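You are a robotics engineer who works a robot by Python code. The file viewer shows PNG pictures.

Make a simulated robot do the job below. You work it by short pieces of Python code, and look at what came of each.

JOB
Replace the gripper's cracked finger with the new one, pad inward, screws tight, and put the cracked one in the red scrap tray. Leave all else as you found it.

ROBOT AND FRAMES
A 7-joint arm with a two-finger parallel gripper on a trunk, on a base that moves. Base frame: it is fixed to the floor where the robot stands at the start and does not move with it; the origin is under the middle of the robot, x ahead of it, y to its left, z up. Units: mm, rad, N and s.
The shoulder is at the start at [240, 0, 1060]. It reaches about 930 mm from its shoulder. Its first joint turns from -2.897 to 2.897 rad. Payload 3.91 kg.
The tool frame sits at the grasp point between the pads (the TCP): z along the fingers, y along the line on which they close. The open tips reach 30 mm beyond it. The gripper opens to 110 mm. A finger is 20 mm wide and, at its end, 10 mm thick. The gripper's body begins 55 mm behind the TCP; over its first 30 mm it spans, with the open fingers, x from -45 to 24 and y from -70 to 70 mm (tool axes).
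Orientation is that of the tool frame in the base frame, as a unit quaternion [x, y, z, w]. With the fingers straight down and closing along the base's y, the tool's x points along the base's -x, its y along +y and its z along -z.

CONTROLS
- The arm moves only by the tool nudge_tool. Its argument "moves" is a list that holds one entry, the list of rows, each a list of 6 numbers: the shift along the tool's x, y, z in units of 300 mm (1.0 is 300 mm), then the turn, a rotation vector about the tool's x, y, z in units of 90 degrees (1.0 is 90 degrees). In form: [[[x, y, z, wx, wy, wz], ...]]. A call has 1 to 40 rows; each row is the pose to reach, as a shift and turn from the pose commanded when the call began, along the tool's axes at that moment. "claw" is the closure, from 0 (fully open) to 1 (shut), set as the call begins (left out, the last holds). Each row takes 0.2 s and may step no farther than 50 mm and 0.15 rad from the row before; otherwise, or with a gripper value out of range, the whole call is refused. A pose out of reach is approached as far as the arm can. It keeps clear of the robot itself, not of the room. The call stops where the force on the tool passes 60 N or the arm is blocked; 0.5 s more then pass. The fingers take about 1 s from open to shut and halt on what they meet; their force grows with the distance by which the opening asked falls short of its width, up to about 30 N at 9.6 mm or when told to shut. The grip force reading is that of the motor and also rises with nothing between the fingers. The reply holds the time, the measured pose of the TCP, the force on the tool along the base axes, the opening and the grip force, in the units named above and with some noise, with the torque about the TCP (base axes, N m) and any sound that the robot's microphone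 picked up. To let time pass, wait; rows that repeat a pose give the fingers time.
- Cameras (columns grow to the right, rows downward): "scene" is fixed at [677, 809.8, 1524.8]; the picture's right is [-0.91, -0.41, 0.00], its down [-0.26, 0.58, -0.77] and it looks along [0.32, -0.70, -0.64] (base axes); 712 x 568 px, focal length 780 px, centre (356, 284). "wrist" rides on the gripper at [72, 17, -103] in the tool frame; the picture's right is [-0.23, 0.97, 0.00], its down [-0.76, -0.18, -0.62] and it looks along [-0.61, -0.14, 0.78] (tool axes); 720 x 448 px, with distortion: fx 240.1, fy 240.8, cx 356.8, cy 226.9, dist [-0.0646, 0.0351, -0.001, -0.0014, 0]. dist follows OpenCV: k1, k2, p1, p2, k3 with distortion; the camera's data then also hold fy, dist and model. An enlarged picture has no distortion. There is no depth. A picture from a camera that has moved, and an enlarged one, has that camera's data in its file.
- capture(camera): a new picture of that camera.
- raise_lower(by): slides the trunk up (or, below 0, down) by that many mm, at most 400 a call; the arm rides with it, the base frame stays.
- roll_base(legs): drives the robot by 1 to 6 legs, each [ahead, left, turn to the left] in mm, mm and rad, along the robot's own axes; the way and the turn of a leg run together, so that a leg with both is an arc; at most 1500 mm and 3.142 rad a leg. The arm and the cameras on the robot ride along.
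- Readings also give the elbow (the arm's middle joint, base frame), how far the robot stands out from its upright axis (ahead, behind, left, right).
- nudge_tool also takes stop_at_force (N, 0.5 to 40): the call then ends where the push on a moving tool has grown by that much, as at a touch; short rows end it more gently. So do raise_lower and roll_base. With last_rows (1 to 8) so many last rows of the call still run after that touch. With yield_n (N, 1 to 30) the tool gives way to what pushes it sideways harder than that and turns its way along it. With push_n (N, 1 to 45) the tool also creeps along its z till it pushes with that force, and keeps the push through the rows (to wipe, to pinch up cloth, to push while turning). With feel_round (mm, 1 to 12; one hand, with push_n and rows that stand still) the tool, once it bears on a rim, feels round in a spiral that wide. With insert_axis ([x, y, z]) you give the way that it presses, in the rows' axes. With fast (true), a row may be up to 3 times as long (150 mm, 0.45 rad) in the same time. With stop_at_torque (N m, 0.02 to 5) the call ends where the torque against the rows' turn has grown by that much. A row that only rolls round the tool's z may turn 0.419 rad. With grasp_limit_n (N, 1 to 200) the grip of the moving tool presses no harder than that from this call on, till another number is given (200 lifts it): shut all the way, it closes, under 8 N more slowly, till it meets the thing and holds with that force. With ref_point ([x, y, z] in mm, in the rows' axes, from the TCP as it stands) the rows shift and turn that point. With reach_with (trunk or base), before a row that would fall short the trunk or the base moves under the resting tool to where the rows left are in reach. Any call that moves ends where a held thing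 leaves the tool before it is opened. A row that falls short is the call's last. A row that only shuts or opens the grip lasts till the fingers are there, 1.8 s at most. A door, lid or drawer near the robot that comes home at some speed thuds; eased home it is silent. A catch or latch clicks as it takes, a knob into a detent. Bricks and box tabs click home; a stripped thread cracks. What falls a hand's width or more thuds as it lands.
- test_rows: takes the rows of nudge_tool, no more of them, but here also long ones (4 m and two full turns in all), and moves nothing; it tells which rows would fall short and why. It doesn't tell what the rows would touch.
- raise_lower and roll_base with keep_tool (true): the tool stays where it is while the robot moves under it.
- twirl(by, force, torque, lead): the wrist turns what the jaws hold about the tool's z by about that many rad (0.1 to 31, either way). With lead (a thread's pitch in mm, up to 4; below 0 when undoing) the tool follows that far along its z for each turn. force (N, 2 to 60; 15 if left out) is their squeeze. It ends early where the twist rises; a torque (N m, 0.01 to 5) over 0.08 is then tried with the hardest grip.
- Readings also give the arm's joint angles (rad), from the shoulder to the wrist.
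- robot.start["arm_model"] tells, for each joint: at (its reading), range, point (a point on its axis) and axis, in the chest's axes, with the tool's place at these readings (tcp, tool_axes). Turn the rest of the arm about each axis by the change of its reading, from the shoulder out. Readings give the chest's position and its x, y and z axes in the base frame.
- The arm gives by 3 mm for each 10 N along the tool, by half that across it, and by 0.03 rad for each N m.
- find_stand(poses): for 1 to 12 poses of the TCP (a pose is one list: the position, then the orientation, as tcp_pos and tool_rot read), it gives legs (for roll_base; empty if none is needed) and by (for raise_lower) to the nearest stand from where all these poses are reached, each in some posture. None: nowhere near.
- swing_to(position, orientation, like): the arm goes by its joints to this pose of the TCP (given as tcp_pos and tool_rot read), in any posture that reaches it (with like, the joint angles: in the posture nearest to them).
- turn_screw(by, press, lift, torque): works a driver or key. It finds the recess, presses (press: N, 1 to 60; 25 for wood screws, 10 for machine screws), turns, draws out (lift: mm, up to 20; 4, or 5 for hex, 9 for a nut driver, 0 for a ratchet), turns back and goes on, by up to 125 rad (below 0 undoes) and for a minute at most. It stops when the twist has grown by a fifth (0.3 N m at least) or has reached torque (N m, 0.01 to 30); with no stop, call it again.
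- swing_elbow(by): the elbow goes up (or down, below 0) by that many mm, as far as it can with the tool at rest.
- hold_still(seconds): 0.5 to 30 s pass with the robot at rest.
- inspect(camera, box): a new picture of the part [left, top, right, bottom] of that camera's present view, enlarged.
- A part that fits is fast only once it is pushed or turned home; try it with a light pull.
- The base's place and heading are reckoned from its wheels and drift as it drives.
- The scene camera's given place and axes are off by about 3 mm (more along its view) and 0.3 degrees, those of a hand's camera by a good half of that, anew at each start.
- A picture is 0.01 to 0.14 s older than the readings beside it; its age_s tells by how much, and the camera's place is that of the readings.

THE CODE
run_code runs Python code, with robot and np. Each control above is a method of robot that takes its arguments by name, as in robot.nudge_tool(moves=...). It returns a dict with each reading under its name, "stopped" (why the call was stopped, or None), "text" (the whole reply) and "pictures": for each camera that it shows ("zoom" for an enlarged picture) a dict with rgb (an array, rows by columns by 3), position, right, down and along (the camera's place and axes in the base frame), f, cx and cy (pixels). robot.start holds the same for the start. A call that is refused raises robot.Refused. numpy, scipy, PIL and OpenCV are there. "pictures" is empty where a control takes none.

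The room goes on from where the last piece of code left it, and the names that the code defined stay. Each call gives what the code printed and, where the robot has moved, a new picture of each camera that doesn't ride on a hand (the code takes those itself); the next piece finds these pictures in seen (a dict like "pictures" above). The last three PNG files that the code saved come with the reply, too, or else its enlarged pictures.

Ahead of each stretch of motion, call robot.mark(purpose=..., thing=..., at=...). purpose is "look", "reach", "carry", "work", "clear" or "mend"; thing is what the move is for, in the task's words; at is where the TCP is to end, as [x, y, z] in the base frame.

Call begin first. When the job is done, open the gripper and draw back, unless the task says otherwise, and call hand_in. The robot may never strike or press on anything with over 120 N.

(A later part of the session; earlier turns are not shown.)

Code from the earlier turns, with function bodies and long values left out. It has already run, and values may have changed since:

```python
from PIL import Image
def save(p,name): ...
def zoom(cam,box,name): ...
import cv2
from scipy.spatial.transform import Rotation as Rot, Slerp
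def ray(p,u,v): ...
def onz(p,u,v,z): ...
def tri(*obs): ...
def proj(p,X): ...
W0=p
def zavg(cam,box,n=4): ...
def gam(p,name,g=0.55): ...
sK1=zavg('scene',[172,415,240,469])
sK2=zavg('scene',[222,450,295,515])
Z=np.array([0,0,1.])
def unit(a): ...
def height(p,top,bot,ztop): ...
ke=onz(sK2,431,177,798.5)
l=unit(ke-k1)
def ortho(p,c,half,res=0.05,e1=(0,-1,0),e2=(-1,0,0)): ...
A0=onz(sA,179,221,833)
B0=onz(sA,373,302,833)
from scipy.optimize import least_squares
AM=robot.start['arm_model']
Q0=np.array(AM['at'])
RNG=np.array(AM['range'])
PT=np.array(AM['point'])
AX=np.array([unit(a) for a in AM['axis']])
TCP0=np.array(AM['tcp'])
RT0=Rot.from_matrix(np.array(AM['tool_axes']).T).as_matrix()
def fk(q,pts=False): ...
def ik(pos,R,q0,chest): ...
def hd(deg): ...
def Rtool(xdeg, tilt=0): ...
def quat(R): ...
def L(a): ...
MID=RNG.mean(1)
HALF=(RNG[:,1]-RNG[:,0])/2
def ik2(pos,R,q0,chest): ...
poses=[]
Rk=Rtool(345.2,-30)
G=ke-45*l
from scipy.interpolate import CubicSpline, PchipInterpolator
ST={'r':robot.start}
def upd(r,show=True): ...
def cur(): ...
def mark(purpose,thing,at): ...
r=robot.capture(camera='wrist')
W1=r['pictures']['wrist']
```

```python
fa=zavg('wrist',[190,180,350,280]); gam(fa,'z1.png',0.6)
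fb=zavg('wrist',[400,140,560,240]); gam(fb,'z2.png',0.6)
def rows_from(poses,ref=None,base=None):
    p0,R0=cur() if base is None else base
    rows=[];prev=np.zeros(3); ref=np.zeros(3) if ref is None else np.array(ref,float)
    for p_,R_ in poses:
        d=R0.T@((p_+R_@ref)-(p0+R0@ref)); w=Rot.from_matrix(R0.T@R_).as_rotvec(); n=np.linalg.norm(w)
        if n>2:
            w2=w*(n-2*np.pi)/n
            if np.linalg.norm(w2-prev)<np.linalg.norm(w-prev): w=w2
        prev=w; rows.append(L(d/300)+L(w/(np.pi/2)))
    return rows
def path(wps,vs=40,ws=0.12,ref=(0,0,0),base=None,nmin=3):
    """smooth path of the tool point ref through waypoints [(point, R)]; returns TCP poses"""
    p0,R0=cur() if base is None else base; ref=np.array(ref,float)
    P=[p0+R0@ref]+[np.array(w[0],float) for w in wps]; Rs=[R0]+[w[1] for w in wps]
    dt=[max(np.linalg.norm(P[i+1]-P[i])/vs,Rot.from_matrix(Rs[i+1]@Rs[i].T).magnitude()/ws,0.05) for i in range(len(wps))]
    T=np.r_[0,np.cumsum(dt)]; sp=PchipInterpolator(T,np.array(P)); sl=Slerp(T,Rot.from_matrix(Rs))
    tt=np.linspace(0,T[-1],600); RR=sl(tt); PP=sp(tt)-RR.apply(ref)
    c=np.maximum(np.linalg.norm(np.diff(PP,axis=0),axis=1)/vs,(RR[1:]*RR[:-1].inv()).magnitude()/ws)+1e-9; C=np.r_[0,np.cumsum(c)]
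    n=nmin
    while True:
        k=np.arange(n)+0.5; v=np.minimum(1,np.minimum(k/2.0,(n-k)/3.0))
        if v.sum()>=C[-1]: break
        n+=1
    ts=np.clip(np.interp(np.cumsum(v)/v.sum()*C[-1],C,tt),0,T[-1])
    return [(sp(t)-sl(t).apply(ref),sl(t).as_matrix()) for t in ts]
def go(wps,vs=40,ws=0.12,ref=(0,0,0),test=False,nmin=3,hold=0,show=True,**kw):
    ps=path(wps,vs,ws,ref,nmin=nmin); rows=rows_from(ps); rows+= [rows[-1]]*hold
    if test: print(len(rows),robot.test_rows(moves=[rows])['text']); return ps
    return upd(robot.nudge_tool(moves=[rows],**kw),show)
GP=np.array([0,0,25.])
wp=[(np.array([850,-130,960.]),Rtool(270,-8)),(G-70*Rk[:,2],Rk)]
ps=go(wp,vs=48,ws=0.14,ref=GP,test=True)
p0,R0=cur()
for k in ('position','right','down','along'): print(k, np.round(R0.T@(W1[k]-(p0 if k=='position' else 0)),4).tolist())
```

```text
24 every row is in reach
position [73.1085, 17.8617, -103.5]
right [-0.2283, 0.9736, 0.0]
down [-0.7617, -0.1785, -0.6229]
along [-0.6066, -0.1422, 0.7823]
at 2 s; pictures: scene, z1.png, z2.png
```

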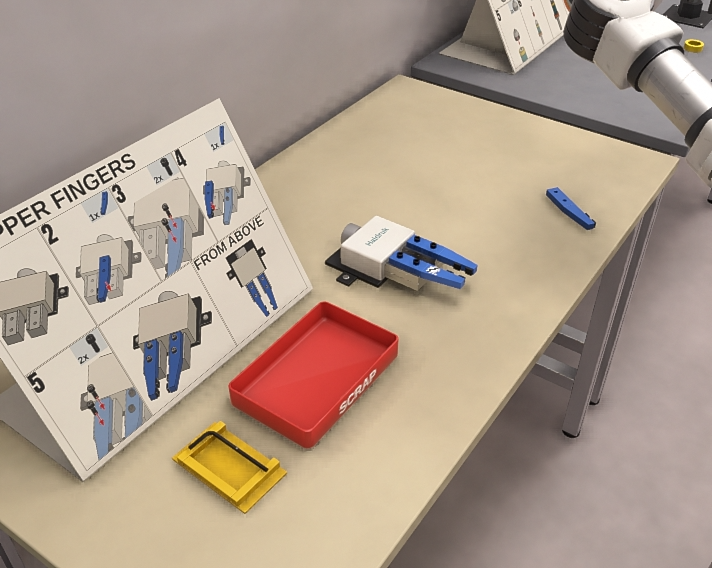

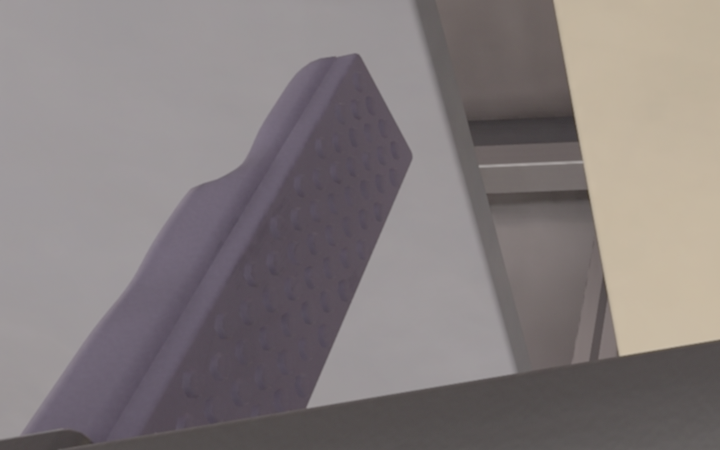

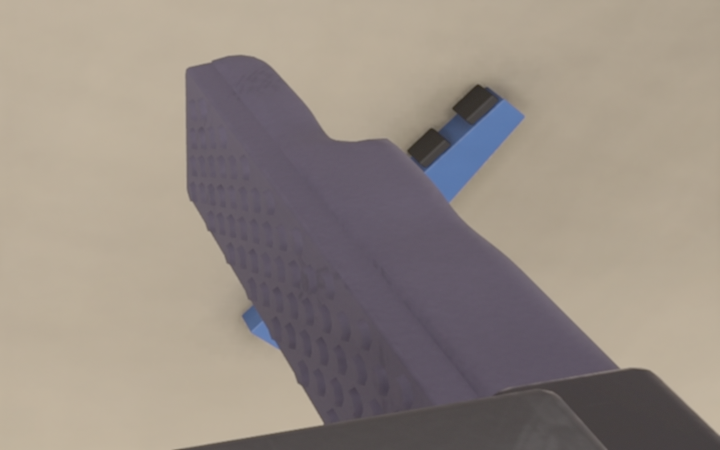

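```python
def camR(p): return Rot.from_matrix(np.column_stack([p['right'],p['down'],p['along']])).as_matrix()
RCT=RT0.T@camR(W0); CAMOFF=np.array([72.1,17.0,-102.8])
def pose_of(p):
    R=camR(p)@RCT.T; return np.array(p['position'])-R@CAMOFF,R
def cap(): return robot.capture(camera='wrist')['pictures']['wrist']
for i in range(4): w=cap(); print(w['position'],w['along'].tolist())
def cur(n=3):
    ws_=[pose_of(cap()) for i in range(n)]
    return np.mean([w[0] for w in ws_],0),Rot.from_matrix([w[1] for w in ws_]).mean().as_matrix()
def intool(p):
    q=dict(p); q['position']=CAMOFF.copy(); q['right'],q['down'],q['along']=RCT.T; return q
def onplane(p,u,v,n,c):
    o,d=ray(p,u,v); n=np.array(n,float); return o+d*(c-o@n)/(d@n)
print('pad corners',onplane(intool(fa),358,53,(0,1,0),-55),onplane(intool(fa),413,156,(0,1,0),-55),onplane(intool(fb),186,68,(0,1,0),55),onplane(intool(fb),188,192,(0,1,0),55))
mark('reach','hex key',G-25*Rk[:,2])
go(wp,vs=48,ws=0.14,ref=GP,claw=1-26/110)
W2=cap(); save(W2,'z1.png'); print(cur(),ps[-1])
```

```text
[ 551.  -486.3 1122.4] [0.6057, -0.1458, -0.7823]
[ 551.  -486.3 1122.4] [0.6057, -0.1458, -0.7823]
[ 551.  -486.3 1122.4] [0.6057, -0.1458, -0.7823]
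[ 551.  -486.3 1122.4] [0.6057, -0.1458, -0.7823]
pad corners [ 10.18 -55.    29.23] [ -8.46 -55.    29.25] [ 6.5  55.   37.42] [-12.95  55.    36.98]
t 7.3 pos [1025.6  296.6  880.3] F [ 0.5 -0.1  0.4] M [ 0.   -0.01  0.  ] w 26.4 gf 0.2 stop None
   q [-1.18  1.74  1.73  1.68  1.93  1.52 -0.28] chest [ 398.6   19.8 1061. ]
    ["joints allow a turn about the tool's z of: [3.316, -2.967]"]
(array([1025.65,  297.13,  879.91]), array([[ 0.97, -0.22,  0.13],
       [-0.26, -0.84,  0.48],
       [ 0.01, -0.5 , -0.87]])) (array([1024.17,  297.02,  880.77]), array([[ 0.97, -0.22,  0.13],
       [-0.26, -0.84,  0.48],
       [ 0.  , -0.5 , -0.87]]))
at 7 s; pictures: scene, z1.png
```

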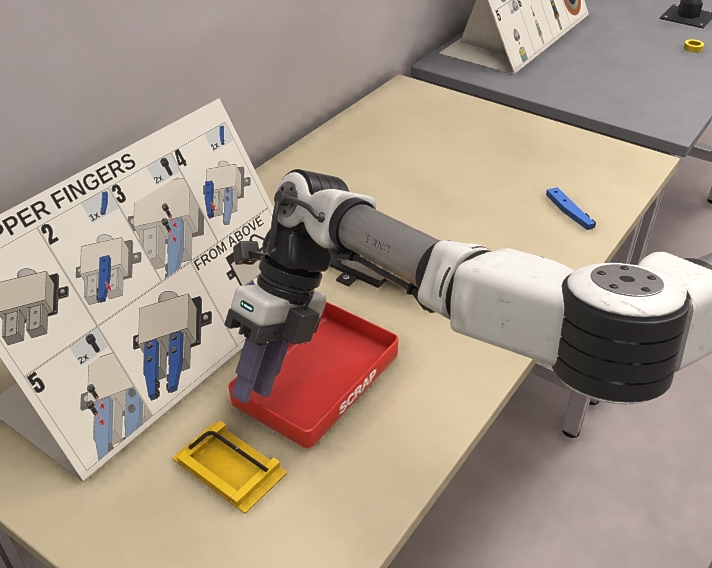

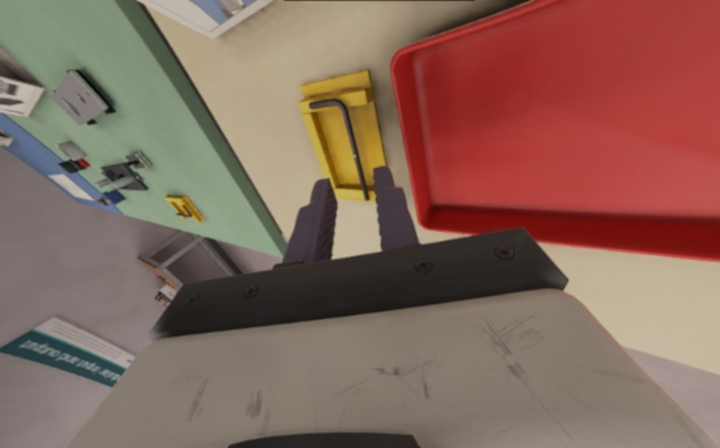

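```python
fc=zavg('wrist',[300,150,420,225]); gam(fc,'z1.png',0.6)
wk=zavg('wrist',[240,65,460,205]); gam(wk,'z2.png',0.7)
sf=zavg('scene',[205,335,305,415]); gam(sf,'z3.png',0.6)
P2=cur()
```

```text
at 7 s; pictures: z1.png, z2.png, z3.png
```

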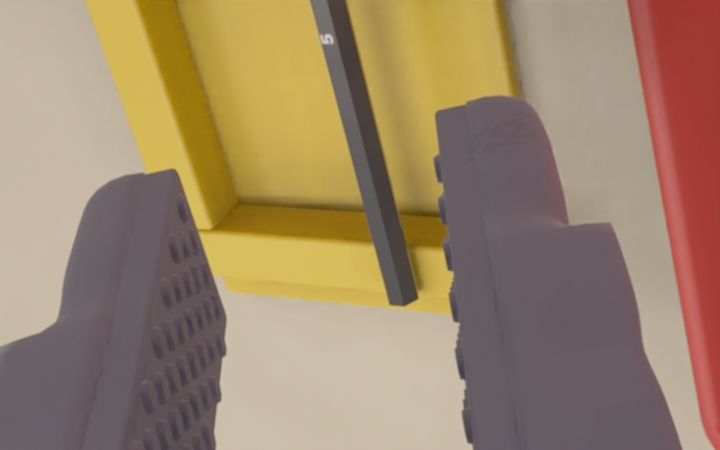

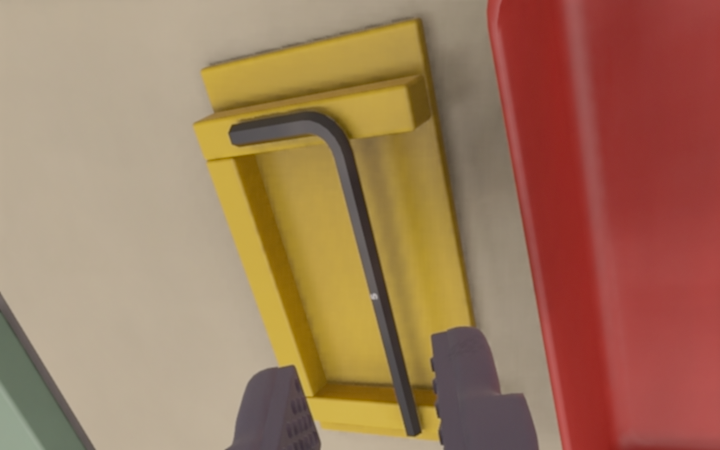

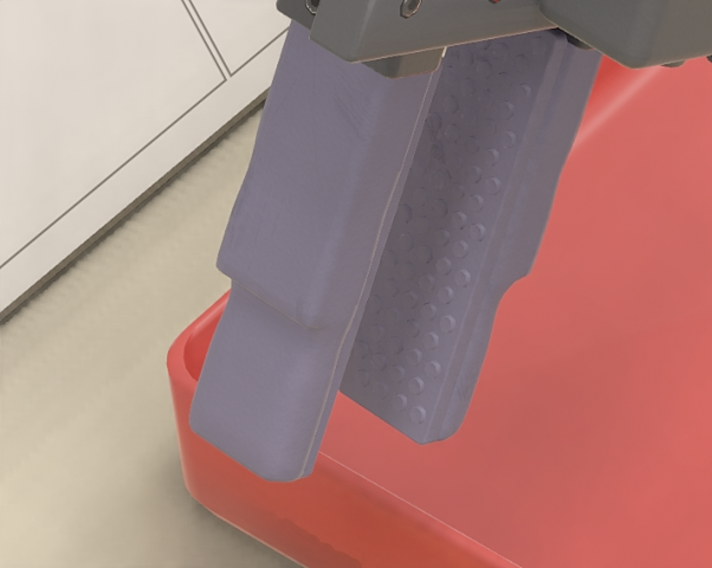

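```python
obsF=[(fa,358,53,1,-1,109.8),(fa,413,156,-1,-1,109.8),(fb,186,68,1,1,109.8),(fb,188,192,-1,1,109.8),(fc,176,169,1,-1,26.4),(fc,227,319,-1,-1,26.4),(fc,436,111,1,1,26.4)]
def camtool(p,x):
    q=dict(p); q['position']=CAMOFF+x[:3]; q['right'],q['down'],q['along']=(Rot.from_rotvec(x[3:6]).as_matrix()@RCT).T; return q
def resF(x):
    r=[]
    for p_,u,v,sx,sy,w in obsF: r+=list((proj(camtool(p_,x),[sx*x[6],sy*(w/2+x[7]),x[8]])-(u,v))/1.5)
    return np.r_[r,x[:3]/2.0,x[3:6]/0.003,(x[6]-9.7)/1,(x[7]-0.3)/0.6,(x[8]-30)/0.3]
f_=least_squares(resF,np.r_[np.zeros(6),9.7,0.3,30]); print(f_.x[:3],np.degrees(f_.x[3:6]),f_.x[6:],f_.fun[:14]*1.5); print(np.sqrt(np.diag(np.linalg.inv(f_.jac.T@f_.jac))))
CX=f_.x[:6].copy()
def fix(p):
    t,R=pose_of(p); q=camtool(p,CX); q['position']=t+R@q['position']
    for k in ('right','down','along'): q[k]=R@q[k]
    return q
T_=lambda p: camtool(p,CX)
# finger corners seen by the scene camera
for X,(u,v) in (((-9.5,13.7,30),(424,444)),((9.5,13.7,30),(340,391)),((-9.5,-13.7,30),(312,472))):
    Xw=P2[0]+P2[1]@np.array(X); o,d=ray(sf,u,v); print('scene offset',(Xw-o)-d*((Xw-o)@d))
print('5',tri((sK1,680,349),(fix(fc),327,39)))
print('rail corner',tri((sK1,53,440),(fix(wk),194,124)))
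print('bar corner',tri((sK2,165,356),(fix(fc),211,230)))
for z in (794,796,798.5,801):
    a=onz(fix(wk),232,135,z); b=onz(fix(fc),403,299,z); c=onz(fix(wk),349,178,z); l2=unit(b-c)
    print(z,a,b,np.degrees(np.arctan2(l2[1],l2[0])),(b-a)@l2,(a-b)@np.cross(l2,Z))
```

```text
[ 1.12  1.55 -3.  ] [-0.05 -0.01  0.06] [ 9.59  0.62 30.07] [-0.34  0.07 -0.22  0.11  0.63 -0.17 -0.08  0.39  0.3  -0.64  0.05 -0.36 -0.31  0.72]
[0.47 0.44 0.58 0.   0.   0.   0.09 0.13 0.3 ]
scene offset [-4.9   2.58 -4.47]
scene offset [-4.79  2.23 -4.29]
scene offset [-5.    2.7  -4.66]
5 (array([1035.81,  343.46,  802.72]), [2.26, 2.26])
rail corner (array([1094.08,  379.31,  796.55]), [3.12, 3.12])
bar corner (array([1008.56,  390.36,  796.64]), [2.4, 2.4])
794 [1084.4   369.15  794.  ] [985.98 358.79 794.  ] 165.95580046249196 92.97196164037125 33.93311787356031
796 [1084.33  367.29  796.  ] [987.07 357.06 796.  ] 165.95580046249196 91.87064544490747 33.53115698538104
798.5 [1084.24  364.97  798.5 ] [988.44 354.88 798.5 ] 165.95580046249196 90.49400020057783 33.028705875157016
801 [1084.16  362.64  801.  ] [989.81 352.71 801.  ] 165.95580046249196 89.11735495624801 32.526254764932844
at 7 s; pictures: none, as the robot has not moved
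```

```python
SOFF=np.array([-4.9,2.5,-4.47])
def sfix(p,off=None):
    q=dict(p); q['position']=np.array(p['position'])+(SOFF if off is None else off); return q
print('5',tri((sfix(sK1),680,349),(fix(fc),327,39)))
print('rail corner',tri((sfix(sK1),53,440),(fix(wk),194,124)))
print('rail corner2',tri((sfix(sK1),563,101),(fix(wk),414,128)))
print('bar corner',tri((sfix(sK2),165,356),(fix(fc),211,230)))
print('plate corner',tri((sfix(sK1),452,72),(fix(wk),418,20)))
print('tip',tri((sfix(sK1),186,351),(fix(wk),232,135)))
print('end',tri((sfix(sK2),431,177),(fix(fc),403,299)))
```

```text
5 (array([1032.89,  346.38,  797.81]), [0.4, 0.4])
rail corner (array([1092.01,  382.04,  792.14]), [0.5, 0.5])
rail corner2 (array([1066.43,  317.67,  792.17]), [0.29, 0.29])
bar corner (array([1005.25,  393.73,  792.42]), [0.57, 0.57])
plate corner (array([1085.87,  312.33,  781.99]), [0.45, 0.45])
tip (array([1084.28,  367.76,  795.44]), [0.08, 0.08])
end (array([987.03, 357.7 , 795.46]), [0.31, 0.31])
at 7 s; pictures: none, as the robot has not moved
```

```python
KT=np.array([1084.3,367.9,795.2]); KE=np.array([986.8,357.9,795.2]); l=hd(165.96); s=np.cross(l,Z)
KB=KE-l*((KE-KT)@l); DK=40; G=KB+DK*l; Rk=Rtool(345.96,-30); GP=np.array([0,0,24.7])
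print(KB,G)
mark('reach','hex key',G-Rk@GP)
go([(G-11*Rk[:,2],Rk)],vs=22,ref=GP,claw=1-10/110)
P3=cur(); print('key in tool',P3[1].T@(G-P3[0]),np.degrees(Rot.from_matrix(P3[1].T@Rk).as_rotvec()))
wk2=zavg('wrist',[250,100,470,240])
def overlay(p,pts,name,g=0.65,lines=(),rad=2):
    im=(np.clip(p['rgb']/255,0,1)**g*255).astype(np.uint8).copy()
    for X in pts:
        q=proj(p,X); cv2.circle(im,(int(round(q[0])),int(round(q[1]))),rad,(255,0,0),-1)
    for ln in lines:
        q=proj(p,np.array(ln)); cv2.polylines(im,[(q*16).round().astype(np.int32)],False,(0,255,0),1,cv2.LINE_AA,4)
    Image.fromarray(im).save(name)
overlay(fix(wk2),[KT,KE,G],'z1.png',lines=[[KT,KB,KE]])
sf2=zavg('scene',[180,405,290,493]); overlay(sfix(sf2),[KT,KE,G]+[P3[0]+P3[1]@np.array([a,b,30]) for a in(-9.6,9.6) for b in (-5.6,5.6)],'z2.png')
```

```text
[1076.21  335.54  795.2 ] [1037.4   345.25  795.2 ]
t 8.7 pos [1032.1  325.7  827.5] F [-0.9 -0.5  0.1] M [ 0.   -0.01  0.01] w 10.1 gf 0.0 stop None
   q [-1.17  1.67  1.81  1.59  2.    1.44 -0.26] chest [ 398.7   19.8 1061. ]
    ["joints allow a turn about the tool's z of: [3.316, -3.316]"]
key in tool [ 0.21 -1.21 37.45] [-0.14 -0.11 -0.12]
at 9 s; pictures: scene, z1.png, z2.png
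```

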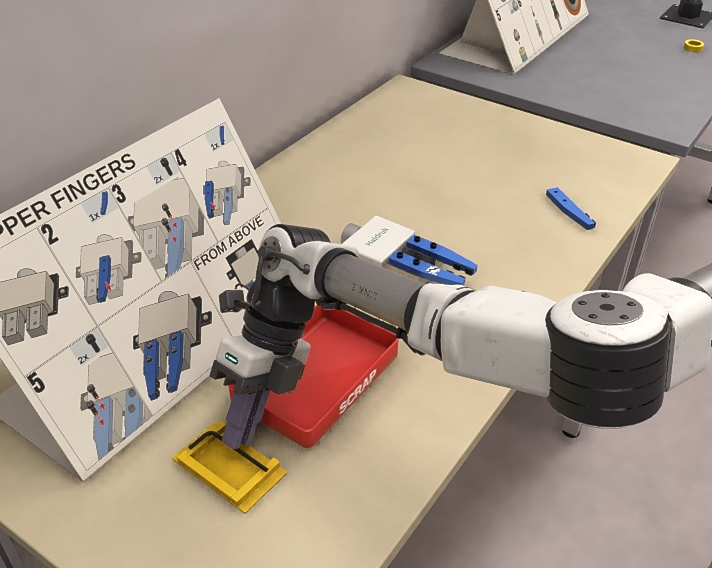

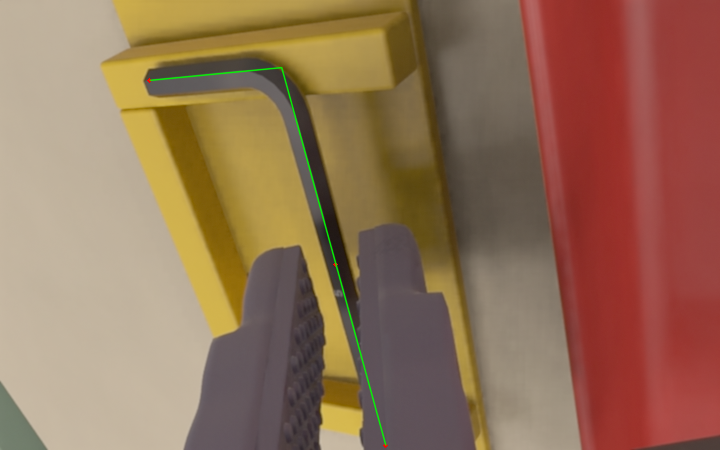

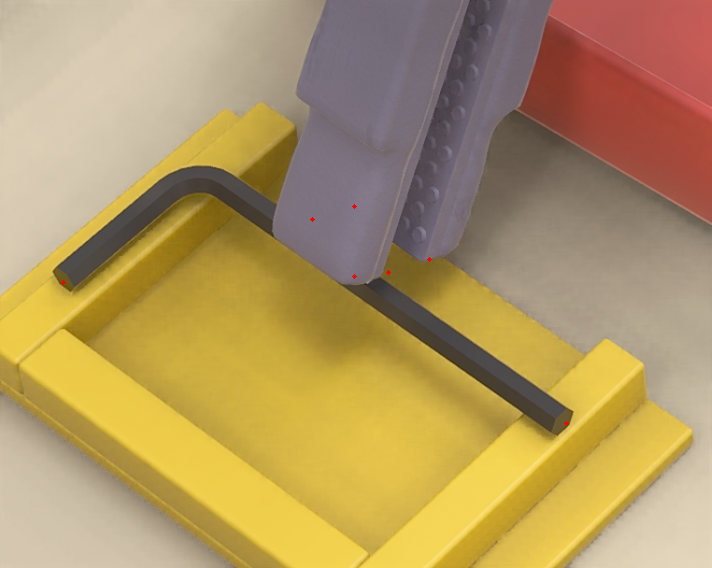

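```python
go([(G,Rk)],vs=5,ref=GP,stop_at_force=4)
P4=cur(); kk=P4[1].T@(G-P4[0]); print('key in tool',kk,np.degrees(Rot.from_matrix(P4[1].T@Rk).as_rotvec()))
def grip(claw,n=1,**kw): return upd(robot.nudge_tool(moves=[[[0,0,0,0,0,0]]*n],claw=claw,**kw))
if abs(kk[1])<1.0 and kk[2]<26:
    grip(1.0,2)
    P4=cur(); print('key in tool',P4[1].T@(G-P4[0]))
wk3=zavg('wrist',[250,100,470,240]); overlay(fix(wk3),[KT,KE,G],'z1.png',lines=[[KT,KB,KE]])
sf3=zavg('scene',[180,405,290,493]); overlay(sfix(sf3),[KT,KE,G],'z2.png')
```

```text
t 10.4 pos [1035.3  335.6  817.5] F [ 0.2 -0.2  0.7] M [-0.01  0.02  0.03] w 10.0 gf 0.0 stop None
   q [-1.16  1.66  1.83  1.56  2.01  1.42 -0.24] chest [ 398.7   19.8 1061. ]
    ["joints allow a turn about the tool's z of: [3.316, -3.316]"]
key in tool [-0.71  1.65 22.86] [-0.21 -0.13 -0.17]
at 10 s; pictures: scene, z1.png, z2.png
```

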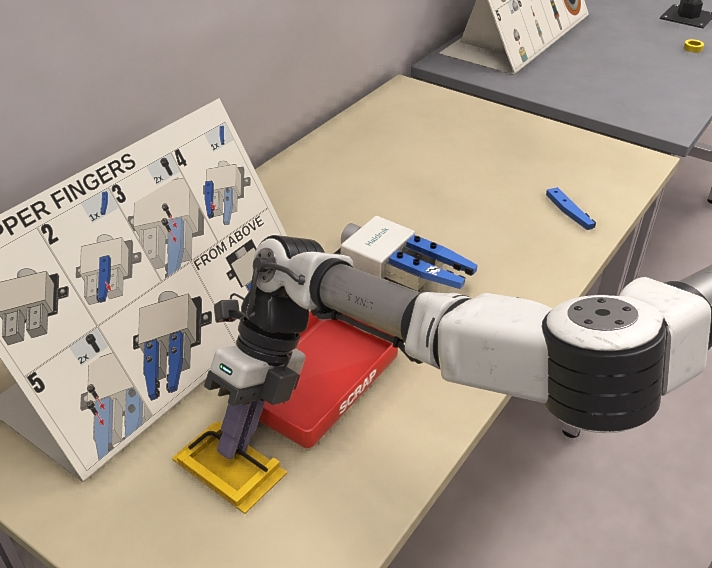

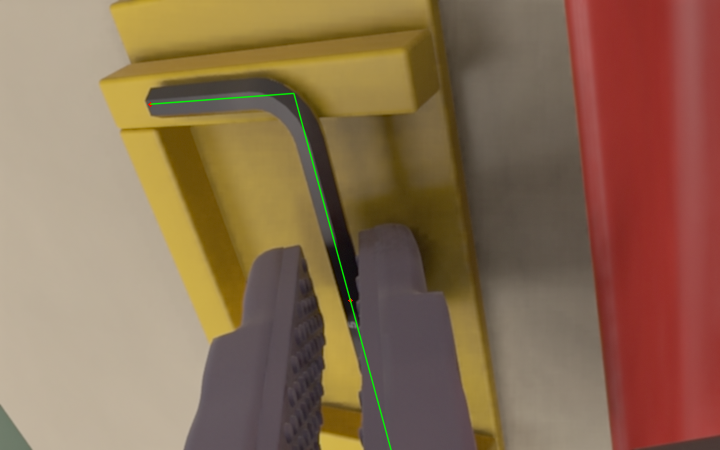

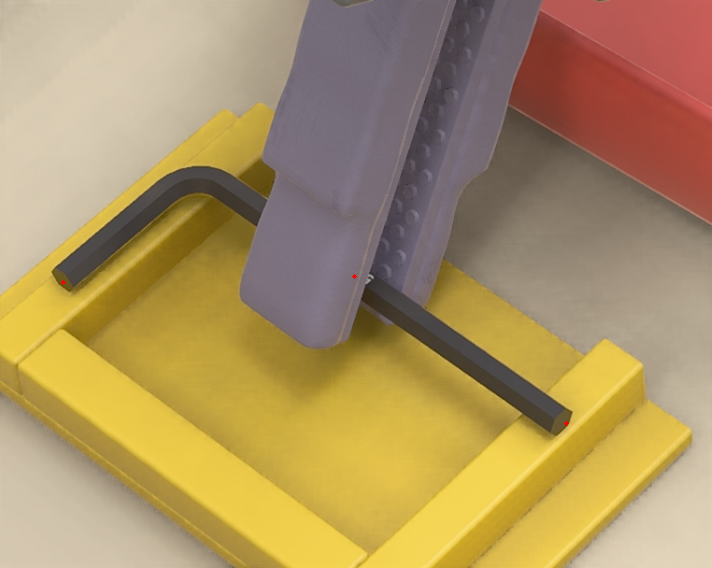

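```python
print(P2[0],P3[0],P4[0],G-Rk@GP)
ims=[]
for w_ in (wk,wk2,wk3):
    o=ortho(fix(w_),KB+15*s+10*l,(28,35),0.11,e1=-s,e2=l)
    o=(np.clip(o/255,0,1)**0.7*255).astype(np.uint8).copy()
    f=lambda X:(int(round((28-(X-KB-15*s)@s)/0.11)),int(round((35+(X-KB-10*l)@l)/0.11)))
    cv2.line(o,f(KT),f(KB),(0,255,0),1);cv2.line(o,f(KE),f(KB),(0,255,0),1)
    ims.append(o)
Image.fromarray(np.hstack(ims)).save('z1.png')
def fingerlines(P,w):
    out=[]
    for sg in (-1,1):
        b=sg*(w/2+0.6); out.append([P[0]+P[1]@np.array(X) for X in ((-9.6,b,0),(-9.6,b,30),(9.6,b,30),(9.6,b,0))])
    return out
overlay(sfix(sf2),[],'z2.png',lines=fingerlines(P3,10)); overlay(sfix(sf3),[],'z3.png',lines=fingerlines(P4,10))
```

```text
[1025.65  297.13  879.91] [1032.32  326.06  826.98] [1035.6   335.31  815.79] [1034.41  333.26  816.59]
at 10 s; pictures: z1.png, z2.png, z3.png
```

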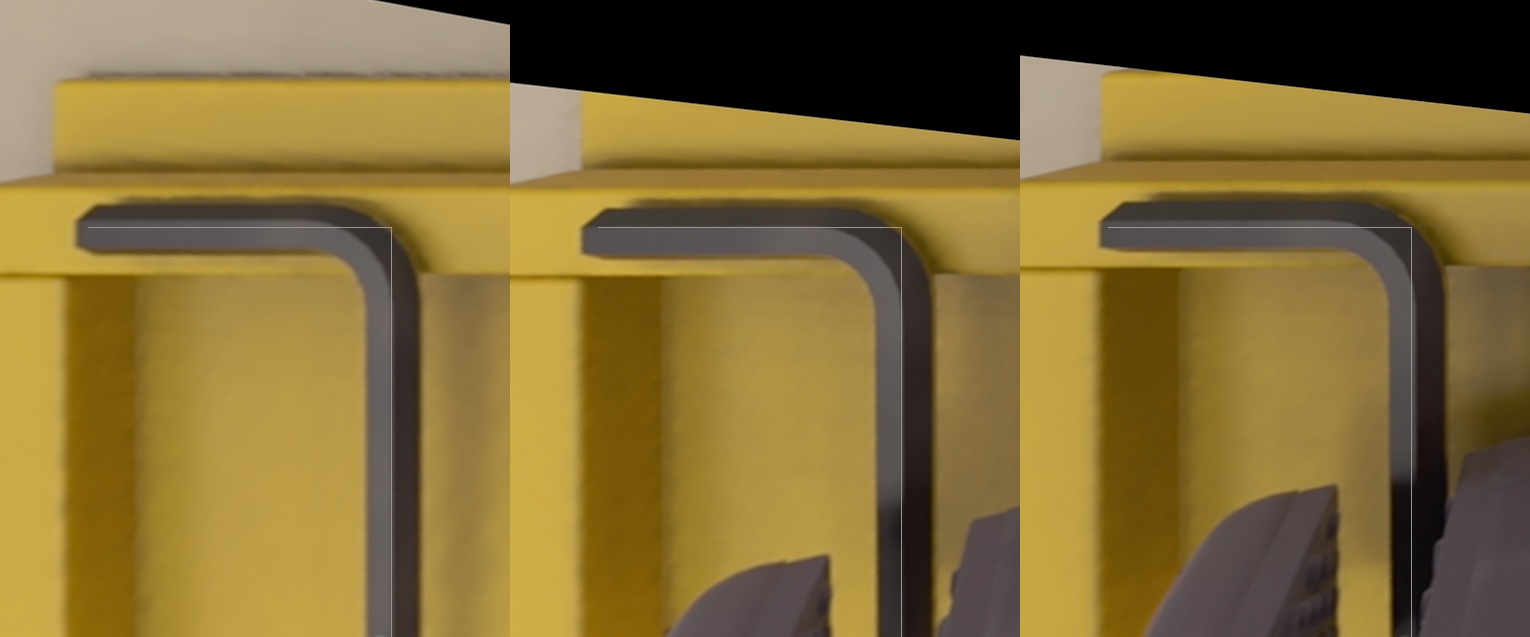

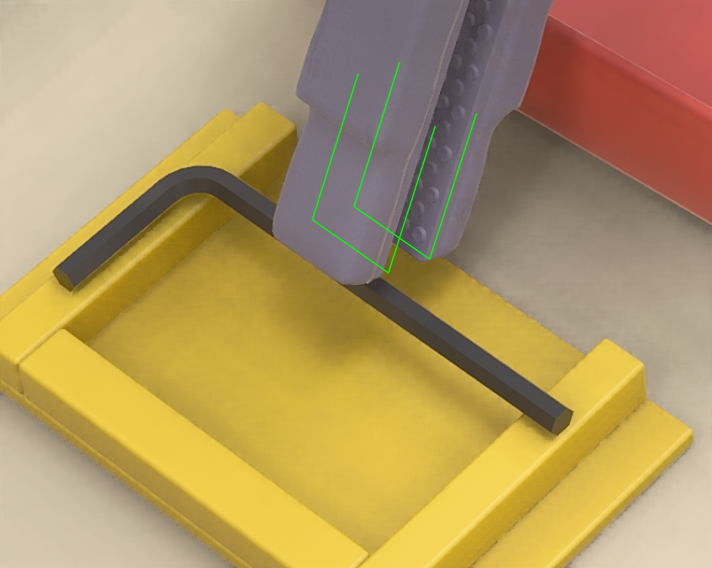

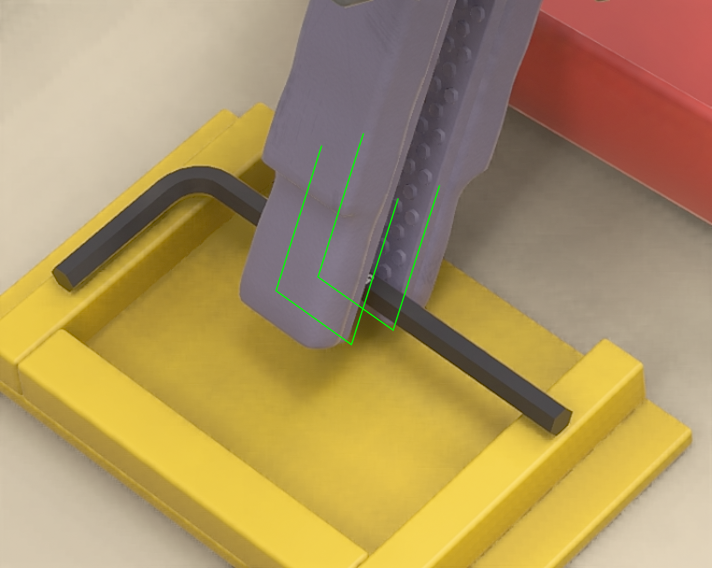

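```python
upd(robot.nudge_tool(moves=[[[0,0.5/300,0,0,0,0],[0,1.0/300,0,0,0,0],[0,1.3/300,0,0,0,0],[0,1.3/300,0,0,0,0]]],claw=1.0))
P5=cur(1); print('key in tool',P5[1].T@(G-P5[0]))
wk4=zavg('wrist',[250,100,470,240]); overlay(fix(wk4),[KT,KE,G],'z1.png',lines=[[KT,KB,KE]])
sf4=zavg('scene',[180,405,290,493]); overlay(sfix(sf4),[KT,KE,G],'z2.png')
```

```text
t 11.7 pos [1035.6  334.2  817.4] F [ 0.9 -0.8  1.5] M [0.03 0.03 0.04] w 4.0 gf 30.2 stop None
   q [-1.16  1.66  1.83  1.57  2.01  1.43 -0.26] chest [ 398.6   19.8 1061. ]
    ["joints allow a turn about the tool's z of: [3.316, -3.316]"]
key in tool [-0.86  1.34 24.  ]
at 12 s; pictures: scene, z1.png, z2.png
```

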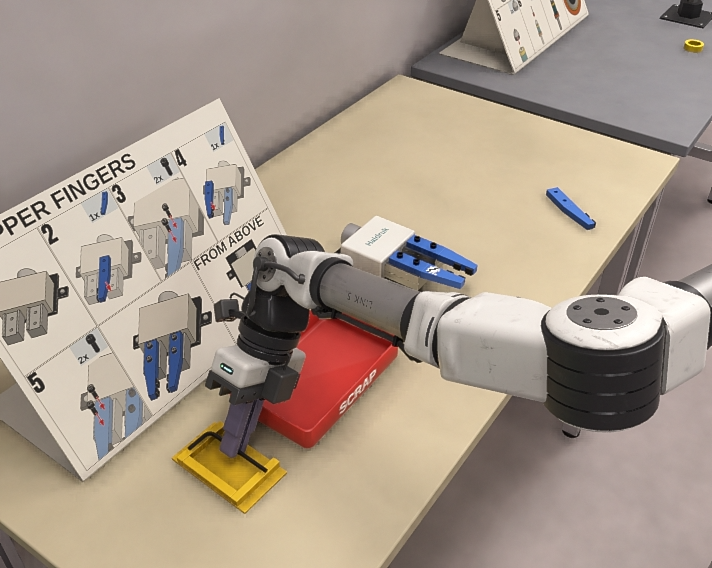

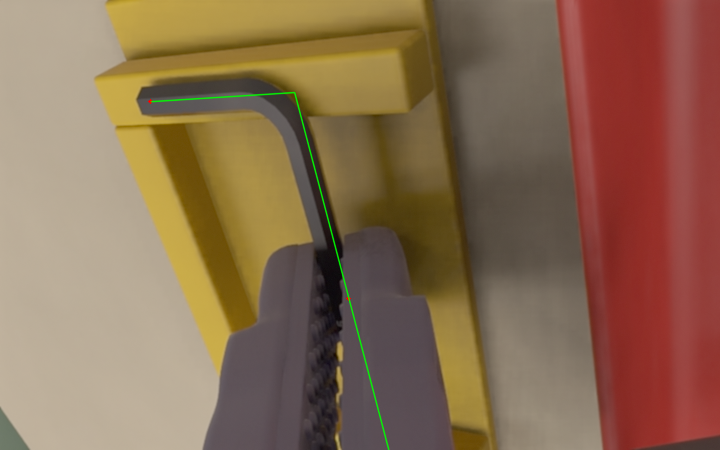

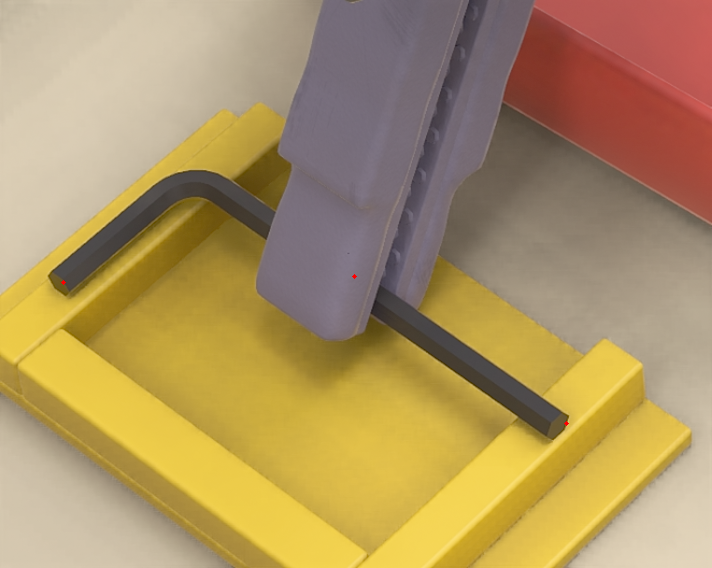

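```python
PICK=(P5[0].copy(),P5[1].copy())
TIP=np.array([39.2,-29.0,40.8])
Bs=B0+SOFF; As=A0+SOFF
Ru=Rtool(109,60); t0=P5[0]+P5[1]@TIP
sl=Slerp([0,1],Rot.from_matrix([P5[1],Ru]))
wp=[(t0+np.array([-6,-8,45]),sl(0.02).as_matrix()),(np.array([1010,160,905.]),sl(0.55).as_matrix()),(Bs+Z*22,Ru)]
ps=go(wp,vs=45,ws=0.13,ref=TIP,test=True)
box=np.array([[x,y,z] for x in(-45,24) for y in(-70,70) for z in(-55,-85)]+[[100,17,-103],[-53,0,24]])
print([ (round((p_+box@R_.T)[:,2].min()),round((p_+box@R_.T)[:,0].max())) for p_,R_ in ps])
if 'every row' in robot.test_rows(moves=[rows_from(ps)])['text']:
    mark('carry','hex key',ps[-1][0]); go(wp,vs=45,ws=0.13,ref=TIP)
    P6=cur(1); print(P6[0]+P6[1]@TIP)
    save(cap(),'z1.png')
    w6=zavg('wrist',[220,70,420,195]); overlay(fix(w6),[As,Bs,P6[0]+P6[1]@TIP],'z2.png')
    s6=zavg('scene',[380,205,470,277]); overlay(sfix(s6),[As,Bs,P6[0]+P6[1]@TIP],'z3.png')
```

```text
22 would fall short: row 20, 21, 22 (row 20: joint 5, 7 at its end (1 is at the shoulder); short by 4.0 mm and 0.017 rad; another posture of the arm reaches the last pose; with reach_with the robot looks for a place from which the rows are in reach)
[(806, 1116), (838, 1112), (846, 1108), (852, 1101), (858, 1093), (863, 1083), (867, 1072), (872, 1059), (875, 1044), (879, 1029), (882, 1023), (886, 1017), (889, 1011), (891, 1003), (892, 994), (893, 984), (893, 985), (887, 987), (877, 988), (869, 988), (865, 987), (863, 987)]
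at 12 s; pictures: scene
```

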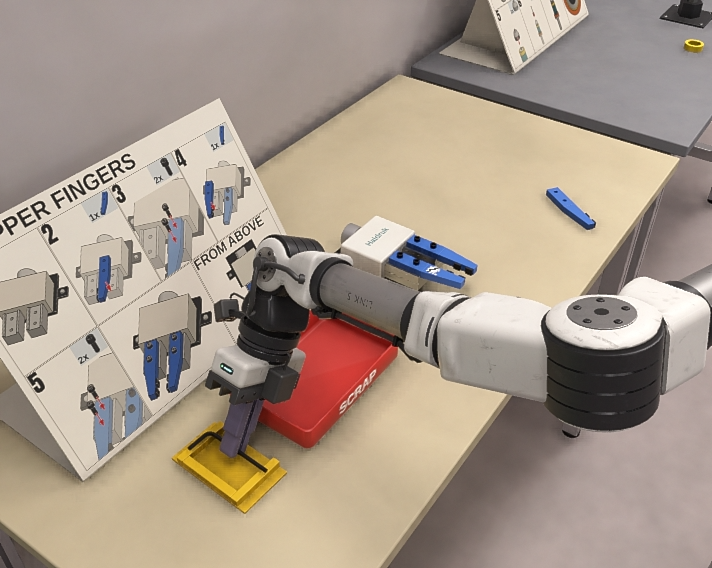

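```python
CH=np.array(ST['r']['chest position']); CR=np.array(ST['r']['chest axes']).T
def ikq3(pos,R,q0,q3,chest):
    def f(q):
        p_,R_=fk(q); return np.r_[(CR@p_+chest-pos)/100,Rot.from_matrix(CR@R_@R.T).as_rotvec()*3,q[2]-q3]
    r=least_squares(f,q0); return r.x,np.linalg.norm(r.fun)
for dz in (0,100):
  for h_ in (259,289,319,349,369):
    R_=Rtool(h_-180,60); p_=Bs-R_@TIP; q=np.array([-0.5,1.9,2.0,2.2,2.4,1.6,2.4]); print(dz,h_)
    for q3 in (1.6,1.9,2.2,2.5):
        q,e=ikq3(p_,R_,q,q3,CH+Z*dz); print('    ',q,'margin',round(float(np.min(HALF-abs(q-MID))),2),round(e,3),(CR@fk(q,True)[2][3]+CH+Z*dz).round())
```

```text
0 259
     [-1.38  0.13  1.61  2.55  3.11  1.51  4.58] margin -1.58 0.04 [542.  57. 704.]
     [-1.69  0.07  1.9   2.56  3.13  1.49  4.65] margin -1.64 0.0 [530.  35. 701.]
     [-2.    0.04  2.2   2.56  3.14  1.49  4.68] margin -1.68 0.0 [528.  24. 701.]
     [-2.3   0.03  2.5   2.56  3.14  1.49  4.69] margin -1.69 0.0 [527.  19. 700.]
0 289
     [-0.8   0.89  1.6   2.38  3.26  1.98  3.45] margin -0.44 0.0 [720. 194. 835.]
     [-0.65  1.69  1.9   2.38  2.63  1.81  2.61] margin 0.19 0.0 [ 805.  209. 1093.]
     [-0.4   2.15  2.2   2.38  2.38  1.5   2.19] margin 0.01 0.0 [ 798.  113. 1241.]
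     [-0.13  2.37  2.5   2.38  2.3   1.28  1.98] margin -0.2 0.0 [ 771.   31. 1299.]
0 319
     [-0.51  1.23  1.6   2.06  2.84  2.34  2.78] margin -0.34 0.0 [813. 150. 940.]
     [-0.42  1.72  1.9   2.06  2.23  2.05  2.28] margin -0.05 0.0 [ 840.  131. 1104.]
     [-0.23  2.07  2.2   2.06  1.93  1.71  2.08] margin 0.09 0.0 [ 823.   63. 1215.]
     [0.01 2.27 2.5  2.06 1.76 1.45 2.  ] margin -0.1 0.0 [ 793.   -6. 1270.]
0 349
     [-0.36  1.36  1.6   1.69  2.4   2.48  2.3 ] margin -0.47 0.0 [841. 108. 985.]
     [-0.3   1.69  1.9   1.69  1.92  2.19  2.05] margin -0.19 0.0 [ 851.   92. 1093.]
     [-0.16  1.95  2.2   1.69  1.62  1.91  1.98] margin 0.1 0.0 [ 840.   44. 1177.]
     [0.03 2.13 2.5  1.69 1.41 1.67 1.99] margin 0.04 0.0 [ 819.  -13. 1227.]
0 369
     [-0.31  1.4   1.6   1.45  2.13  2.51  2.04] margin -0.51 0.0 [ 848.   92. 1000.]
     [-0.26  1.66  1.9   1.45  1.73  2.27  1.9 ] margin -0.26 0.0 [ 855.   79. 1083.]
     [-0.15  1.88  2.2   1.45  1.45  2.02  1.89] margin -0.02 0.0 [ 848.   41. 1150.]
     [0.01 2.03 2.5  1.45 1.23 1.82 1.95] margin 0.07 0.0 [ 834.   -7. 1195.]
100 259
     [-1.38  0.8   1.98  2.41  3.13  1.22  3.84] margin -0.84 0.428 [579. 256. 900.]
     [-1.38  0.88  2.04  2.42  3.19  1.18  3.73] margin -0.72 0.161 [582. 274. 918.]
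     [-1.77  0.51  2.2   2.42  3.19  1.13  4.18] margin -1.18 0.0 [497. 179. 837.]
     [-2.2   0.33  2.5   2.42  3.17  1.12  4.46] margin -1.46 0.0 [464. 105. 811.]
100 289
     [-1.08  0.3   1.72  2.23  3.71  1.61  3.83] margin -0.85 0.194 [577.  91. 815.]
     [-1.25  0.32  1.9   2.26  3.72  1.56  3.8 ] margin -0.86 0.0 [563. 105. 816.]
     [-1.65  0.14  2.2   2.26  3.81  1.45  3.96] margin -0.96 0.0 [525.  51. 802.]
     [-1.98  0.1   2.5   2.26  3.83  1.41  4.  ] margin -1.0 0.0 [515.  35. 800.]
100 319
     [-0.57  0.82  1.6   1.95  3.38  2.2   3.05] margin -0.52 0.0 [740. 130. 915.]
     [-0.47  1.32  1.9   1.95  2.68  2.14  2.44] margin -0.14 0.0 [ 823.  143. 1060.]
     [-0.26  1.72  2.2   1.95  2.21  1.85  2.07] margin 0.16 0.0 [ 853.   82. 1194.]
     [-0.02  1.96  2.5   1.95  1.95  1.55  1.9 ] margin 0.07 0.0 [ 842.    1. 1272.]
100 349
     [-0.36  1.11  1.6   1.58  2.73  2.41  2.4 ] margin -0.4 0.0 [813.  97. 999.]
     [-0.3   1.42  1.9   1.58  2.19  2.2   2.07] margin -0.2 0.0 [ 847.   89. 1096.]
     [-0.16  1.69  2.2   1.58  1.81  1.93  1.93] margin 0.08 0.0 [ 859.   46. 1184.]
     [0.03 1.88 2.5  1.58 1.55 1.67 1.9 ] margin 0.07 0.0 [ 849.  -14. 1243.]
100 369
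     [-0.29  1.2   1.6   1.34  2.38  2.43  2.09] margin -0.42 0.0 [ 830.   78. 1029.]
     [-0.24  1.44  1.9   1.34  1.94  2.23  1.91] margin -0.22 0.0 [ 852.   69. 1102.]
     [-0.13  1.65  2.2   1.34  1.61  2.    1.85] margin 0.01 0.0 [ 860.   36. 1168.]
     [0.02 1.8  2.5  1.34 1.34 1.78 1.87] margin 0.07 0.0 [ 855.  -12. 1216.]
at 12 s; pictures: none, as the robot has not moved
```

```python
def bestq(pos,R,chest,q0=np.array([-0.35,1.9,2.1,2.0,2.1,1.7,2.1])):
    def f(q):
        p_,R_=fk(q); m=HALF-abs(q-MID); return np.r_[(CR@p_+chest-pos)/10,Rot.from_matrix(CR@R_@R.T).as_rotvec()*30,0.1*np.exp(-m*4)]
    r=least_squares(f,q0,max_nfev=60); return r.x,float(np.min(HALF-abs(r.x-MID))),np.linalg.norm(r.fun[:6])
for off in ((0,0,0),(0,0,100),(0,-120,0),(0,-120,100),(-50,-120,100),(0,-200,100)):
    out=[]
    for h_ in (269,289,319,349,379):
        R_=Rtool(h_-180,60); q,m,e=bestq(Bs-R_@TIP,R_,CH+np.array(off)); out.append(round(m,2) if e<0.1 else None)
    q,m,e=bestq(PICK[0],PICK[1],CH+np.array(off),np.array(ST['r']['joint angles']))
    print(off,out,'pick',round(m,2),round(e,2))
for h_,fr,mid in ((109,0.3,(1010,140,905.)),(109,0.15,(1010,100,905.)),(109,0.8,(1010,160,905.)),(139,0.5,(1010,160,905.))):
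    Ru=Rtool(h_,60); sl=Slerp([0,1],Rot.from_matrix([P5[1],Ru]))
    wp=[(t0+np.array([-6,-8,45]),sl(0.02).as_matrix()),(np.array(mid),sl(fr).as_matrix()),(Bs+Z*22,Ru)]
    print(h_,fr,end=' '); ps=go(wp,vs=45,ws=0.13,ref=TIP,test=True)
```

```text
(0, 0, 0) [0.04, 0.19, 0.19, 0.15, 0.06] pick 0.54 0.0
(0, 0, 100) [-0.11, 0.22, 0.24, 0.2, 0.1] pick 0.65 0.0
(0, -120, 0) [-0.1, 0.08, 0.22, 0.17, 0.12] pick 0.63 0.0
(0, -120, 100) [-0.38, -0.02, 0.27, 0.22, 0.15] pick 0.69 0.0
(-50, -120, 100) [-0.31, 0.02, 0.32, 0.24, 0.14] pick 0.74 0.0
(0, -200, 100) [-0.34, -0.19, 0.3, 0.25, 0.18] pick 0.74 0.0
109 0.3 23 would fall short: row 22, 23 (row 22: joint 5, 6, 7 at its end (1 is at the shoulder); short by 8.0 mm and 0.105 rad; another posture of the arm reaches the last pose; with reach_with the robot looks for a place from which the rows are in reach)
109 0.15 26 would fall short: row 24, 25, 26 (row 24: joint 5, 6, 7 at its end (1 is at the shoulder); short by 3.0 mm and 0.035 rad; another posture of the arm reaches the last pose; with reach_with the robot looks for a place from which the rows are in reach)
109 0.8 23 would fall short: row 21, 22, 23 (row 21: joint 5, 7 at its end (1 is at the shoulder); short by 7.0 mm and 0.017 rad; another posture of the arm reaches the last pose; with reach_with the robot looks for a place from which the rows are in reach)
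139 0.5 25 would fall short: row 19, 20, 21, 22, 23, 24, 25 (row 19: joint 6, 7 at its end (1 is at the shoulder); short by 5.0 mm and 0.035 rad; another posture of the arm reaches the last pose; with reach_with the robot looks for a place from which the rows are in reach)
at 12 s; pictures: scene
```

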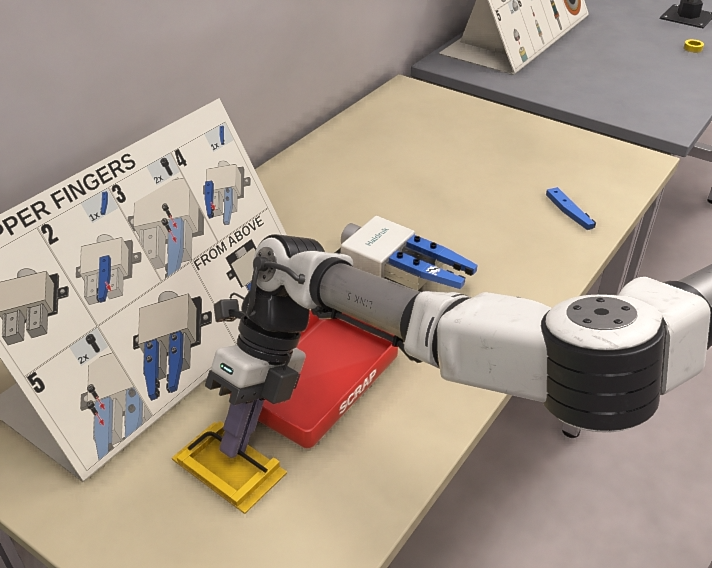

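```python
Ru=Rtool(109,60); DZ=85
qa=np.array(ST['r']['joint angles'])
pt=Bs+Z*28-Ru@TIP
qb,e=ikq3(pt,Ru,np.array([-0.35,1.85,2.3,2.26,2.55,1.55,2.2]),2.33,CH+Z*DZ); print(qb,e)
for h_ in (289,319,349):
    R_=Rtool(h_-180,60); print(h_,bestq(Bs-R_@TIP,R_,CH+Z*DZ)[:2])
for t in np.linspace(0,1,11):
    p_,R_,PP=fk(qa+(qb-qa)*t,True); p_=CR@p_+CH+Z*DZ; R_=CR@R_
    print((p_+R_@TIP).round(),round((p_+box@R_.T)[:,2].min()),round((p_+box@R_.T)[:,0].max()))
```

```text
[-0.33  2.01  2.33  2.32  2.5   1.55  2.12] 2.8205732963938583e-09
289 (array([-0.41,  1.82,  2.28,  2.28,  2.63,  1.65,  2.23]), 0.23653069812243643)
319 (array([-0.21,  1.83,  2.26,  1.97,  2.1 ,  1.77,  2.02]), 0.24034158988877707)
349 (array([-0.09,  1.82,  2.33,  1.61,  1.67,  1.81,  1.91]), 0.19349301908591499)
[1085.  369.  882.] 882 1117
[1104.  302.  877.] 893 1103
[1110.  237.  869.] 902 1112
[1105.  176.  860.] 903 1110
[1090.  123.  850.] 900 1102
[1069.   80.  842.] 892 1092
[1045.   46.  837.] 893 1081
[1020.   19.  836.] 880 1071
[996.  -1. 839.] 870 1051
[975. -17. 846.] 866 1022
[957. -31. 857.] 869 987
at 12 s; pictures: none, as the robot has not moved
```

```python
mark('carry','hex key',pt)
upd(robot.raise_lower(by=DZ))
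CH=np.array(ST['r']['chest position'])
P6=cur(1); t0=P6[0]+P6[1]@TIP
w6=zavg('wrist',[250,100,470,240]); overlay(T_(w6),[TIP],'z1.png',lines=[[TIP,(39.2,0,24),(-53,0,24)]])
for h_,fr,mid in ((109,0.5,(1010,160,905.)),(109,0.5,(1040,160,875.)),(109,0.75,(1040,160,875.)),(109,0.3,(1040,120,875.)),(109,0.5,(930,160,875.)),(109,0.9,(1040,60,870.))):
    Ru=Rtool(h_,60); sl=Slerp([0,1],Rot.from_matrix([P6[1],Ru]))
    wp=[(np.array(mid),sl(fr).as_matrix()),(Bs+Z*22,Ru)]
    print(h_,fr,end=' '); ps=go(wp,vs=45,ws=0.13,ref=TIP,test=True)
```

```text
t 13.2 pos [1035.3  334.   900.3] F [ 0.4  1.  -1. ] M [ 0.   -0.02  0.02] w 4.0 gf 30.5 stop None
   q [-1.16  1.65  1.83  1.56  2.01  1.43 -0.26] chest [ 398.    18.4 1144.3]
109 0.5 22 would fall short: row 19, 20, 21, 22 (row 19: joint 5, 7 at its end (1 is at the shoulder); short by 14.0 mm and 0.087 rad; another posture of the arm reaches the last pose; with reach_with the robot looks for a place from which the rows are in reach)
109 0.5 22 would fall short: row 19, 20, 21, 22 (row 19: joint 5, 7 at its end (1 is at the shoulder); short by 17.0 mm and 0.105 rad; another posture of the arm reaches the last pose; with reach_with the robot looks for a place from which the rows are in reach)
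109 0.75 22 would fall short: row 19, 20, 21, 22 (row 19: joint 5, 7 at its end (1 is at the shoulder); short by 24.0 mm and 0.07 rad; another posture of the arm reaches the last pose; with reach_with the robot looks for a place from which the rows are in reach)
109 0.3 23 would fall short: row 20, 21, 22, 23 (row 20: joint 5, 7 at its end (1 is at the shoulder); short by 5.0 mm and 0.14 rad; another posture of the arm reaches the last pose; with reach_with the robot looks for a place from which the rows are in reach)
109 0.5 22 would fall short: row 18, 19, 20, 21, 22 (row 18: joint 5, 7 at its end (1 is at the shoulder); short by 4.0 mm and 0.035 rad; another posture of the arm reaches the last pose; with reach_with the robot looks for a place from which the rows are in reach)
109 0.9 23 would fall short: row 20, 21, 22, 23 (row 20: joint 5, 7 at its end (1 is at the shoulder); short by 32.0 mm and 0.07 rad; another posture of the arm reaches the last pose; with reach_with the robot looks for a place from which the rows are in reach)
at 13 s; pictures: scene, z1.png
```

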